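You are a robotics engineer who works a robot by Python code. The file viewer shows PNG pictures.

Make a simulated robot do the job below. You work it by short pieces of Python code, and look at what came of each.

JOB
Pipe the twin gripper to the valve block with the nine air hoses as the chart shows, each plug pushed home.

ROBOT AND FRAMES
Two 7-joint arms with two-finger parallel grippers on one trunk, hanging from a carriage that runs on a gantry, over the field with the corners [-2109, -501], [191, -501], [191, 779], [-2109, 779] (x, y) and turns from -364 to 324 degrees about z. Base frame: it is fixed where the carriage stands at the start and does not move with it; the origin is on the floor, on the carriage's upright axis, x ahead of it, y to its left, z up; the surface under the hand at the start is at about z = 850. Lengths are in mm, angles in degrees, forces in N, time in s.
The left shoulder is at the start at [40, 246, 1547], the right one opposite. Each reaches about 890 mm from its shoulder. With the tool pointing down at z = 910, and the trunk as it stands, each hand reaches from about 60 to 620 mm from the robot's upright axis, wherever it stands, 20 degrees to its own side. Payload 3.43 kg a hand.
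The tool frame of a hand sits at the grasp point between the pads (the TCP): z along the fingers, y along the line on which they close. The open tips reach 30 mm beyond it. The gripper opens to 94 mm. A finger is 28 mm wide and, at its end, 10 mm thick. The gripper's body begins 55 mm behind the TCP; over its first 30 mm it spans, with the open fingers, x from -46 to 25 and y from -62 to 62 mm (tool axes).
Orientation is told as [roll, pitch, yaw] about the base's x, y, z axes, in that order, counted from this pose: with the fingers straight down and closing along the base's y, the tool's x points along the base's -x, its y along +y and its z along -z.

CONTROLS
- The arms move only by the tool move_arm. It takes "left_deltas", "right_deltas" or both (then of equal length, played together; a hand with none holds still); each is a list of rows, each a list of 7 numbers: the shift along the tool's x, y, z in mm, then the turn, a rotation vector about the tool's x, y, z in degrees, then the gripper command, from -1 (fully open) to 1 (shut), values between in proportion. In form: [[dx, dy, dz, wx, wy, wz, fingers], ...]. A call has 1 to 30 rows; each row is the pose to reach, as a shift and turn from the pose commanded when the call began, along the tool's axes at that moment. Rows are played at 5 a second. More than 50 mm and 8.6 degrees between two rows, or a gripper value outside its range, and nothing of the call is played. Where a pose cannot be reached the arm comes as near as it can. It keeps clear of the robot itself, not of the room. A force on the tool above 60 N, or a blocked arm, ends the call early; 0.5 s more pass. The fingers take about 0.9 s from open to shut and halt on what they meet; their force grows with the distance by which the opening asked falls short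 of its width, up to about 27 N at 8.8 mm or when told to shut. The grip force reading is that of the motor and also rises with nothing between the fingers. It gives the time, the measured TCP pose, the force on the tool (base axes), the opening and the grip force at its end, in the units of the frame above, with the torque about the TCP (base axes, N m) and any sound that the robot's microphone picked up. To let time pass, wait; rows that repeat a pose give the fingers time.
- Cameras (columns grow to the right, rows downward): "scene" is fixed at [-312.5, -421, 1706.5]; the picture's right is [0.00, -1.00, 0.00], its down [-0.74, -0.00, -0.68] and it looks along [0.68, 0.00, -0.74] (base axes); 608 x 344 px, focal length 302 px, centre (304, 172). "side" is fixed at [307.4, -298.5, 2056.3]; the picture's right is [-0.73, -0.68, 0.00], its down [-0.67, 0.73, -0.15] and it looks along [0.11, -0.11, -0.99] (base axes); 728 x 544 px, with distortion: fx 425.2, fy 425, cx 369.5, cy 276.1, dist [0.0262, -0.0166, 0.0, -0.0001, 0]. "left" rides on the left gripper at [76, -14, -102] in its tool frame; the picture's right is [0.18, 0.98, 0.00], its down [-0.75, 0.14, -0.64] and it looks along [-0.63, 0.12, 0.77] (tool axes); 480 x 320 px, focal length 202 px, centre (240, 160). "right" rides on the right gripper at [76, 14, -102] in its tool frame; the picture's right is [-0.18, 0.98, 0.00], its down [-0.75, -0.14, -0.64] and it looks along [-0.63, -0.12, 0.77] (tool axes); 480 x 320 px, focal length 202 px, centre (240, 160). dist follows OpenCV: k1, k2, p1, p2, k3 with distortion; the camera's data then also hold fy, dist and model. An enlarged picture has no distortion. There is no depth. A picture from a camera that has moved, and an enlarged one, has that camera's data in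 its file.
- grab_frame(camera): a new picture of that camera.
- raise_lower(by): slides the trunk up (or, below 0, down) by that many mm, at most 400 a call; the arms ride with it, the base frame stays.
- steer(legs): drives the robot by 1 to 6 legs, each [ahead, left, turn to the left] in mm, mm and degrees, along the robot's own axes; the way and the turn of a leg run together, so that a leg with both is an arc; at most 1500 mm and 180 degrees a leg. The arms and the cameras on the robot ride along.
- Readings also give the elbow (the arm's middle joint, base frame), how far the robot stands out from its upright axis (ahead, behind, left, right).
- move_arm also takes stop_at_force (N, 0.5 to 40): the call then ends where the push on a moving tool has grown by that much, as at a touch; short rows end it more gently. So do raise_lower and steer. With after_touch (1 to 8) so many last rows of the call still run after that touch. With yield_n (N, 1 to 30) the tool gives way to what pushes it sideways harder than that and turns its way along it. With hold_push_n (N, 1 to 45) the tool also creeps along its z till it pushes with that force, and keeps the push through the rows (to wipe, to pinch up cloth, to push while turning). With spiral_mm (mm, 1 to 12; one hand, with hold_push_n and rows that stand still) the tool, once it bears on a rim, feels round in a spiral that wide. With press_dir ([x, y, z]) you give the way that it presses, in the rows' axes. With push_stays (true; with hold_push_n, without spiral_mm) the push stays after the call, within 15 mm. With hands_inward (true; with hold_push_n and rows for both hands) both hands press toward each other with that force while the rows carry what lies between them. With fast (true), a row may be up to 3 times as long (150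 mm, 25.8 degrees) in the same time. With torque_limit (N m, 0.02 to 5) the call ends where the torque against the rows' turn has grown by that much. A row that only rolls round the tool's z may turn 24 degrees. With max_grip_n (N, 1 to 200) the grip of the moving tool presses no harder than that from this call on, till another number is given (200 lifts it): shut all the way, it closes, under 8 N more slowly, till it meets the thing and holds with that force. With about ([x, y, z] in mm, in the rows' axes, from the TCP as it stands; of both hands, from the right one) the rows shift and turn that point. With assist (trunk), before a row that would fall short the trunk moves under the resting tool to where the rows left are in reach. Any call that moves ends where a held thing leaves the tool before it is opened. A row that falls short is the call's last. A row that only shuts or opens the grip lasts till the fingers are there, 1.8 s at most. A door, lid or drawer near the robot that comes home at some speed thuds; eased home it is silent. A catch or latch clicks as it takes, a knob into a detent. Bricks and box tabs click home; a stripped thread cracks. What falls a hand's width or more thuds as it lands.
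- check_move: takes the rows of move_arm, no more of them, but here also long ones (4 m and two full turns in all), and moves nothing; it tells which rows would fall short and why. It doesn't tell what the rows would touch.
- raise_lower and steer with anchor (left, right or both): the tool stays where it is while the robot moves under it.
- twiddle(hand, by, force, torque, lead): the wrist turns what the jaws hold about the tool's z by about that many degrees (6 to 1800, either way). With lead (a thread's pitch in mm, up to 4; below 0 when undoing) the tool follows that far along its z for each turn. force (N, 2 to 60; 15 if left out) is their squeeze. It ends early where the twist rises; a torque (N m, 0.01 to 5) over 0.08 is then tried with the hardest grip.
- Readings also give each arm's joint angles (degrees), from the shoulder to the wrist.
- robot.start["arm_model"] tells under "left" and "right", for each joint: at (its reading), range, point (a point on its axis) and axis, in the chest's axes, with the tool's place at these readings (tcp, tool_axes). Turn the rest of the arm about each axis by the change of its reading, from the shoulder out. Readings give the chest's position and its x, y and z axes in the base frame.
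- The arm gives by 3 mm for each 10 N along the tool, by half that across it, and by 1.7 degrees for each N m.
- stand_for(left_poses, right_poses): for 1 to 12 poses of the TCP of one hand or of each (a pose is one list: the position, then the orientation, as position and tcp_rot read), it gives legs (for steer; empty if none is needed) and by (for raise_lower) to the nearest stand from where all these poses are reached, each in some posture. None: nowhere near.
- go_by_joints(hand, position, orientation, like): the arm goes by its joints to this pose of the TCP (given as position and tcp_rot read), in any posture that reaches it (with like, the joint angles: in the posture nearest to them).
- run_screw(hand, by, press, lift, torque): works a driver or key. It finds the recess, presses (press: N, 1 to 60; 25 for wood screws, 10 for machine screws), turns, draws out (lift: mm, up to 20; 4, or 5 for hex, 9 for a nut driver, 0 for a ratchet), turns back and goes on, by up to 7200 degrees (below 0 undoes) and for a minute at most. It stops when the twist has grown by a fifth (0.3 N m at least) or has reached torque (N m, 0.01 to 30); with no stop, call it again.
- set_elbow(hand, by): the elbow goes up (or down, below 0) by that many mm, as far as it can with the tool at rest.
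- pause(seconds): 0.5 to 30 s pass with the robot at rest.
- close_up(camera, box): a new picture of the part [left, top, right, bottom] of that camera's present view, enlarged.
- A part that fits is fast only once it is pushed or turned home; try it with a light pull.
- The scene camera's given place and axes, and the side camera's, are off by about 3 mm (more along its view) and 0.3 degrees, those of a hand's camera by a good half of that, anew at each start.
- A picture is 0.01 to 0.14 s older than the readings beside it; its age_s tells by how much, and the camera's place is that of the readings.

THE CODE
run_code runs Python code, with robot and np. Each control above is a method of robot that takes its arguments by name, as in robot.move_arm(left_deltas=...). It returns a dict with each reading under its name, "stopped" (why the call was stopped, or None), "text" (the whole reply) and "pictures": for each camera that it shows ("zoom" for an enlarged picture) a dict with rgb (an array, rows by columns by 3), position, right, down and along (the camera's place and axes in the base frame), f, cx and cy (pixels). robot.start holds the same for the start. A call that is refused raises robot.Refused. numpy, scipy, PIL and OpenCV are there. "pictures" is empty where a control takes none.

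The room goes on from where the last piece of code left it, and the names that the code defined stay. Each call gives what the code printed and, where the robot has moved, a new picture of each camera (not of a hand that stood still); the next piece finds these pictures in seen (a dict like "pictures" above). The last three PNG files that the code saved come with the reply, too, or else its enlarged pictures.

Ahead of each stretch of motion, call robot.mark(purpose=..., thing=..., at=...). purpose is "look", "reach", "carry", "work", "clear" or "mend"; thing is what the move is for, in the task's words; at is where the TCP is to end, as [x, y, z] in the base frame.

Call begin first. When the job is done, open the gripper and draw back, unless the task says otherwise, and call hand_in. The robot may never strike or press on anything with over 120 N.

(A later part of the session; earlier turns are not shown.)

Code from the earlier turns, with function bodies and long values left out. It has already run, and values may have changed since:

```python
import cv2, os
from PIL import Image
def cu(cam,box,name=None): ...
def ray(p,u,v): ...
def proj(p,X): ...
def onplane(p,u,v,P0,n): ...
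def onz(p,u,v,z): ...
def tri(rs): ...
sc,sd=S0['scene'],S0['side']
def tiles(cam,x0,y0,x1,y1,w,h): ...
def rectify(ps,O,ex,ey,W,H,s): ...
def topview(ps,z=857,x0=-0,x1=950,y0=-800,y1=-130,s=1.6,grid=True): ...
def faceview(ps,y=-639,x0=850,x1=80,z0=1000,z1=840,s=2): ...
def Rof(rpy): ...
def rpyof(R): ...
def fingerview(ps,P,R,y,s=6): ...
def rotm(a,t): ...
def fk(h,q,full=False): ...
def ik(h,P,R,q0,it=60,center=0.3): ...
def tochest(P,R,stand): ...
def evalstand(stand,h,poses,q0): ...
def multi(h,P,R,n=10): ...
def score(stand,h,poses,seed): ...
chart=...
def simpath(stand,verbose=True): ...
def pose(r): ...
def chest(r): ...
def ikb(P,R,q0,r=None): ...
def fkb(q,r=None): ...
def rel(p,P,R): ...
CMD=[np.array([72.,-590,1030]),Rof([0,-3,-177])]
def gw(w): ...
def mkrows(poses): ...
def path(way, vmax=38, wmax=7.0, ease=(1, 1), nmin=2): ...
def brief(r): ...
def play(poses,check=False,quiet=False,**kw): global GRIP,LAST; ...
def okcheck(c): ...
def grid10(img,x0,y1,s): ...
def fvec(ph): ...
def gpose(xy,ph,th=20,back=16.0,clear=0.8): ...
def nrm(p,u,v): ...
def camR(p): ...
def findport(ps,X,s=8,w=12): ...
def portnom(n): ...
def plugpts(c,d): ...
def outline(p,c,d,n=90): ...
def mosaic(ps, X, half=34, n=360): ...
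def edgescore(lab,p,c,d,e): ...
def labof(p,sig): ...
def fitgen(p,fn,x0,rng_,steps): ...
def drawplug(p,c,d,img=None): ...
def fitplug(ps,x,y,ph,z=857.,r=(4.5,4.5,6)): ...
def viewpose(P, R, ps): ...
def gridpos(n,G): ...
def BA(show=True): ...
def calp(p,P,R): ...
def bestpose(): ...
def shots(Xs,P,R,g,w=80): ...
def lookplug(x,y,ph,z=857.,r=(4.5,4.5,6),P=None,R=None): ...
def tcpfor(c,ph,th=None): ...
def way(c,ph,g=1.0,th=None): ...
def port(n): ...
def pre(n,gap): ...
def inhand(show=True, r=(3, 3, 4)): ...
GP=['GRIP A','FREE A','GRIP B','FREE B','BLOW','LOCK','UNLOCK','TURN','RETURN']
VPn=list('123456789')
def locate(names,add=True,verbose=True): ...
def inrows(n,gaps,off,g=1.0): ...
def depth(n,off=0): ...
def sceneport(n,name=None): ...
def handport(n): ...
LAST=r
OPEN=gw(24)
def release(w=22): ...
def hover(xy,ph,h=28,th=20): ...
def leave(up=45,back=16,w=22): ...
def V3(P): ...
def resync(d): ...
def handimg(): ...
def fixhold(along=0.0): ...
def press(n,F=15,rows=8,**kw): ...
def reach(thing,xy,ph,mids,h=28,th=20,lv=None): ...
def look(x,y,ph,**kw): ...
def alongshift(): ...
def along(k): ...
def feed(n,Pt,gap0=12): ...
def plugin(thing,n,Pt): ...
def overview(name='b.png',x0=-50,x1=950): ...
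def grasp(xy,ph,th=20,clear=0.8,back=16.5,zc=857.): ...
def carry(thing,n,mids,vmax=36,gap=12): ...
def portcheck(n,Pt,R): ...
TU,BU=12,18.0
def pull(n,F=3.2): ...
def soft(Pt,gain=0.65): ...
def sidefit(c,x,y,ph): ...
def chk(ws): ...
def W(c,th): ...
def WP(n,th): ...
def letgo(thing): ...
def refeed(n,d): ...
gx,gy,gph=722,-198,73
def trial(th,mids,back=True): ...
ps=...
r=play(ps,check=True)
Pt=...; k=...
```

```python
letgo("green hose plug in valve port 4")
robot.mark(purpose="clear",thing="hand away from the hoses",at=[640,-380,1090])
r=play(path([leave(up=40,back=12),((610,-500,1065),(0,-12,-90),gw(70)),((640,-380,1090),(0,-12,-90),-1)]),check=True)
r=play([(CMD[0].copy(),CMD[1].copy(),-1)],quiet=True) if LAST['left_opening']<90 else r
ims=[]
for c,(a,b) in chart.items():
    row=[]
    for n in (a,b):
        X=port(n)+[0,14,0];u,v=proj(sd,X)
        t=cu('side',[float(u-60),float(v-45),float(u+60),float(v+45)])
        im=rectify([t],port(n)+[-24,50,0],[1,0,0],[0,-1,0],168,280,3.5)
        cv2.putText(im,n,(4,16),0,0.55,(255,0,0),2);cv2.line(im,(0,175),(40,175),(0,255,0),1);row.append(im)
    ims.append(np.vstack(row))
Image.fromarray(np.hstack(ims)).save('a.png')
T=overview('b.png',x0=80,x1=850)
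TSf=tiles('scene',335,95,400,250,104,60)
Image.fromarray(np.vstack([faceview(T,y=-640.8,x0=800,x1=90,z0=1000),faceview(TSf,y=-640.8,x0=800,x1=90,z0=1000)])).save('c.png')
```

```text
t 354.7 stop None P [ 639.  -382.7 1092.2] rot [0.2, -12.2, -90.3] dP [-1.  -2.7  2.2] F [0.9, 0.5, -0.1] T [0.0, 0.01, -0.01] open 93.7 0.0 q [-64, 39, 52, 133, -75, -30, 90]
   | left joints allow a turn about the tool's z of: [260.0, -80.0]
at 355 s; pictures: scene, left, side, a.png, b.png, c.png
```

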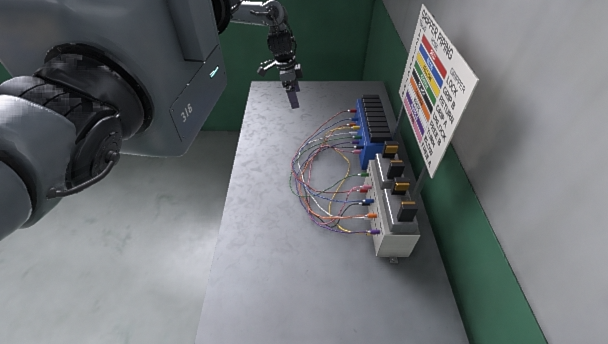

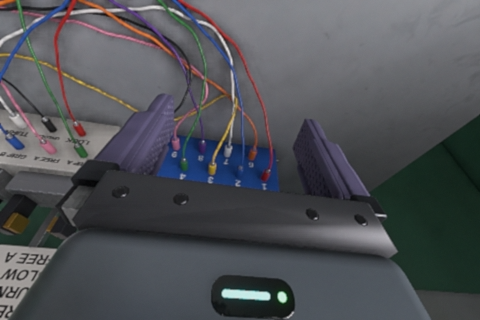

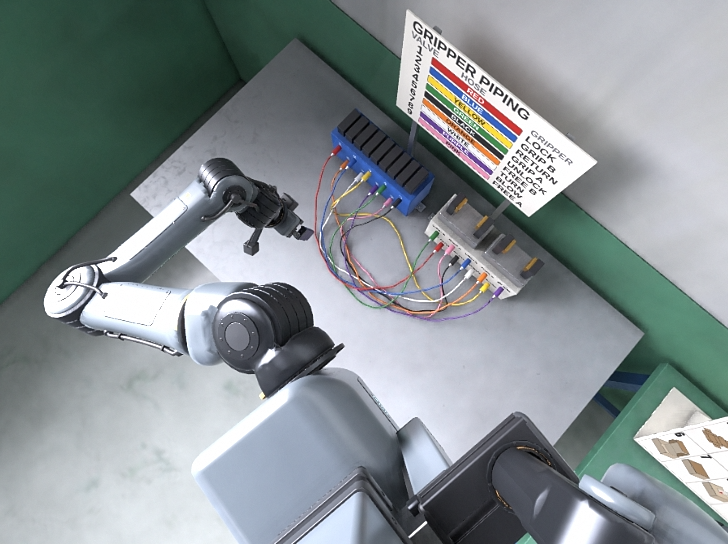

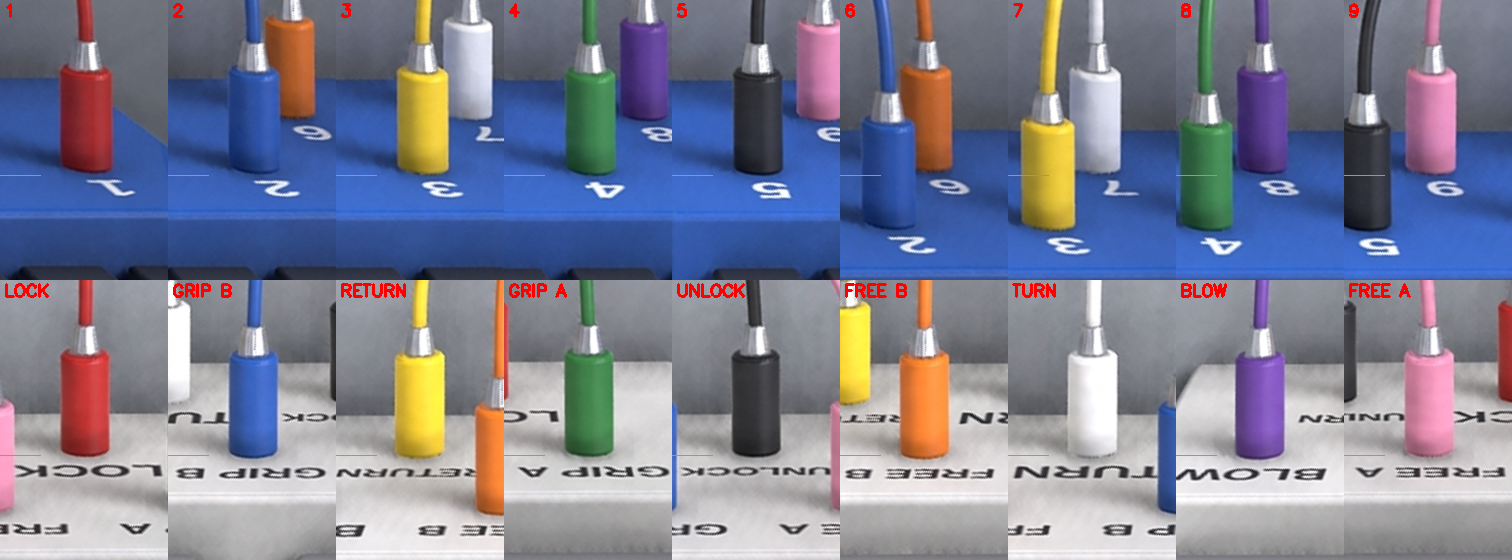

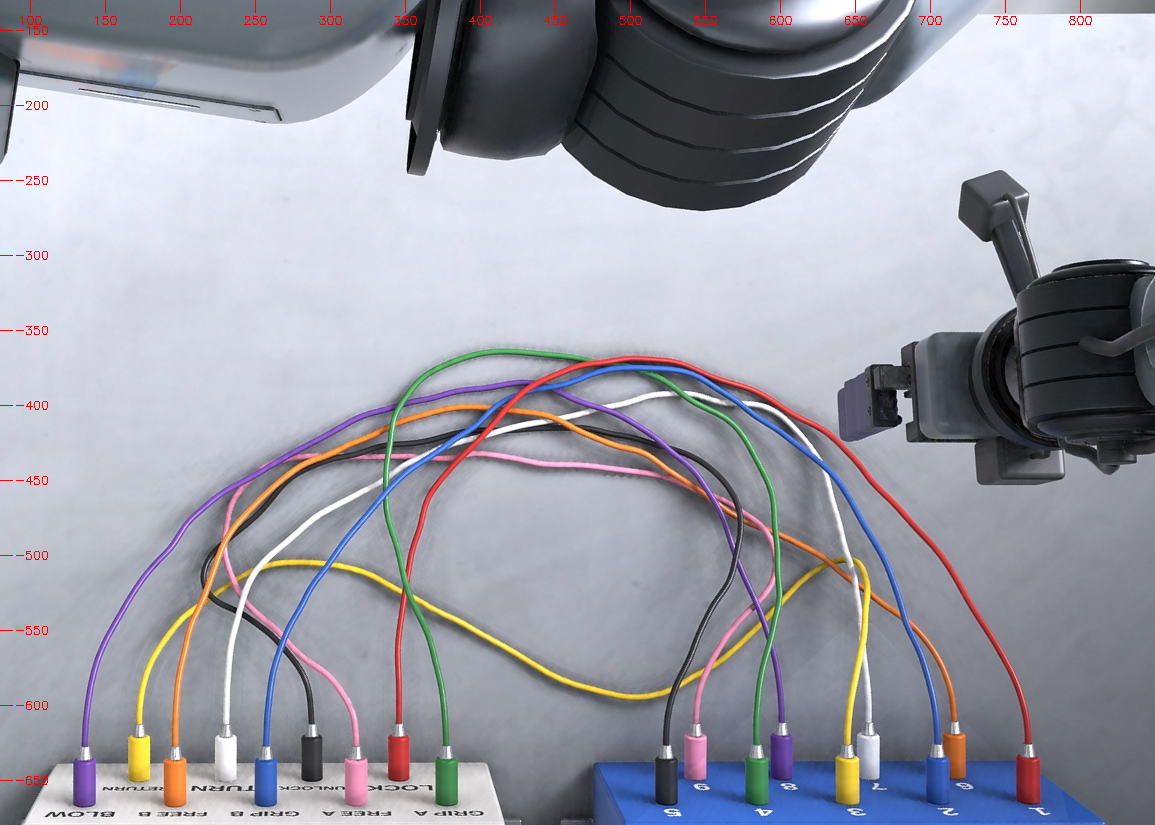

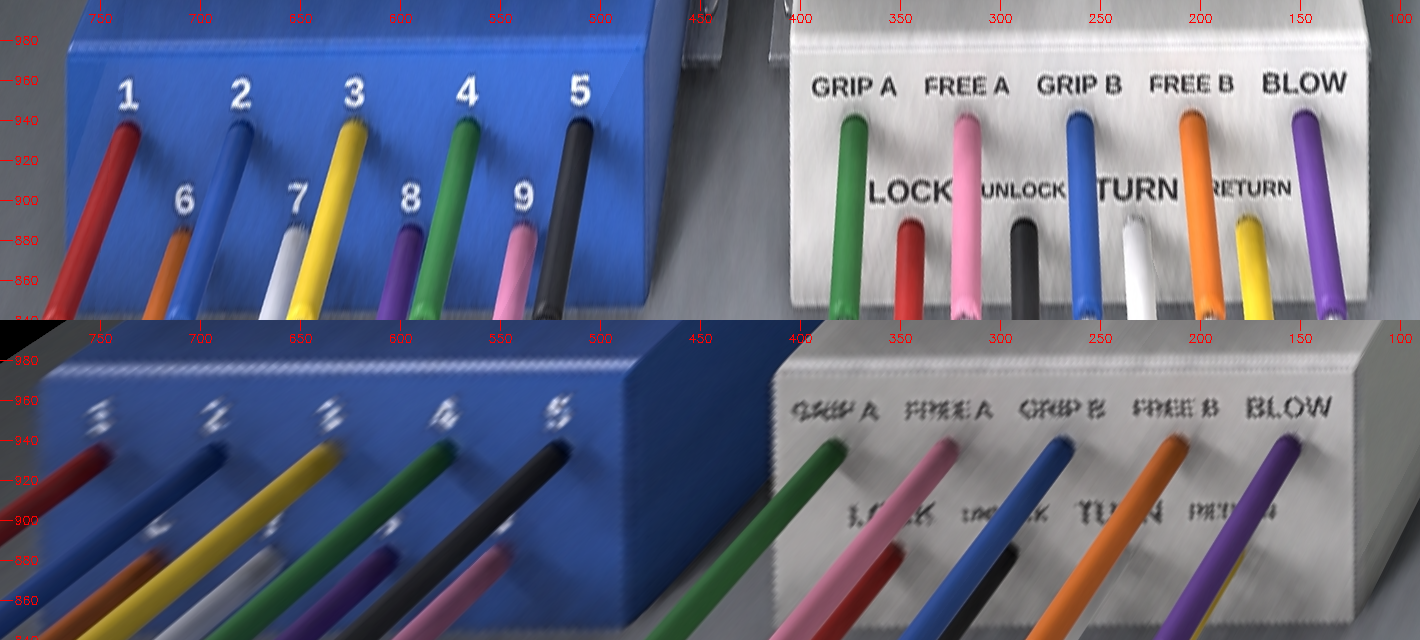

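Request:
hand_in()

```text
Handed in.
```

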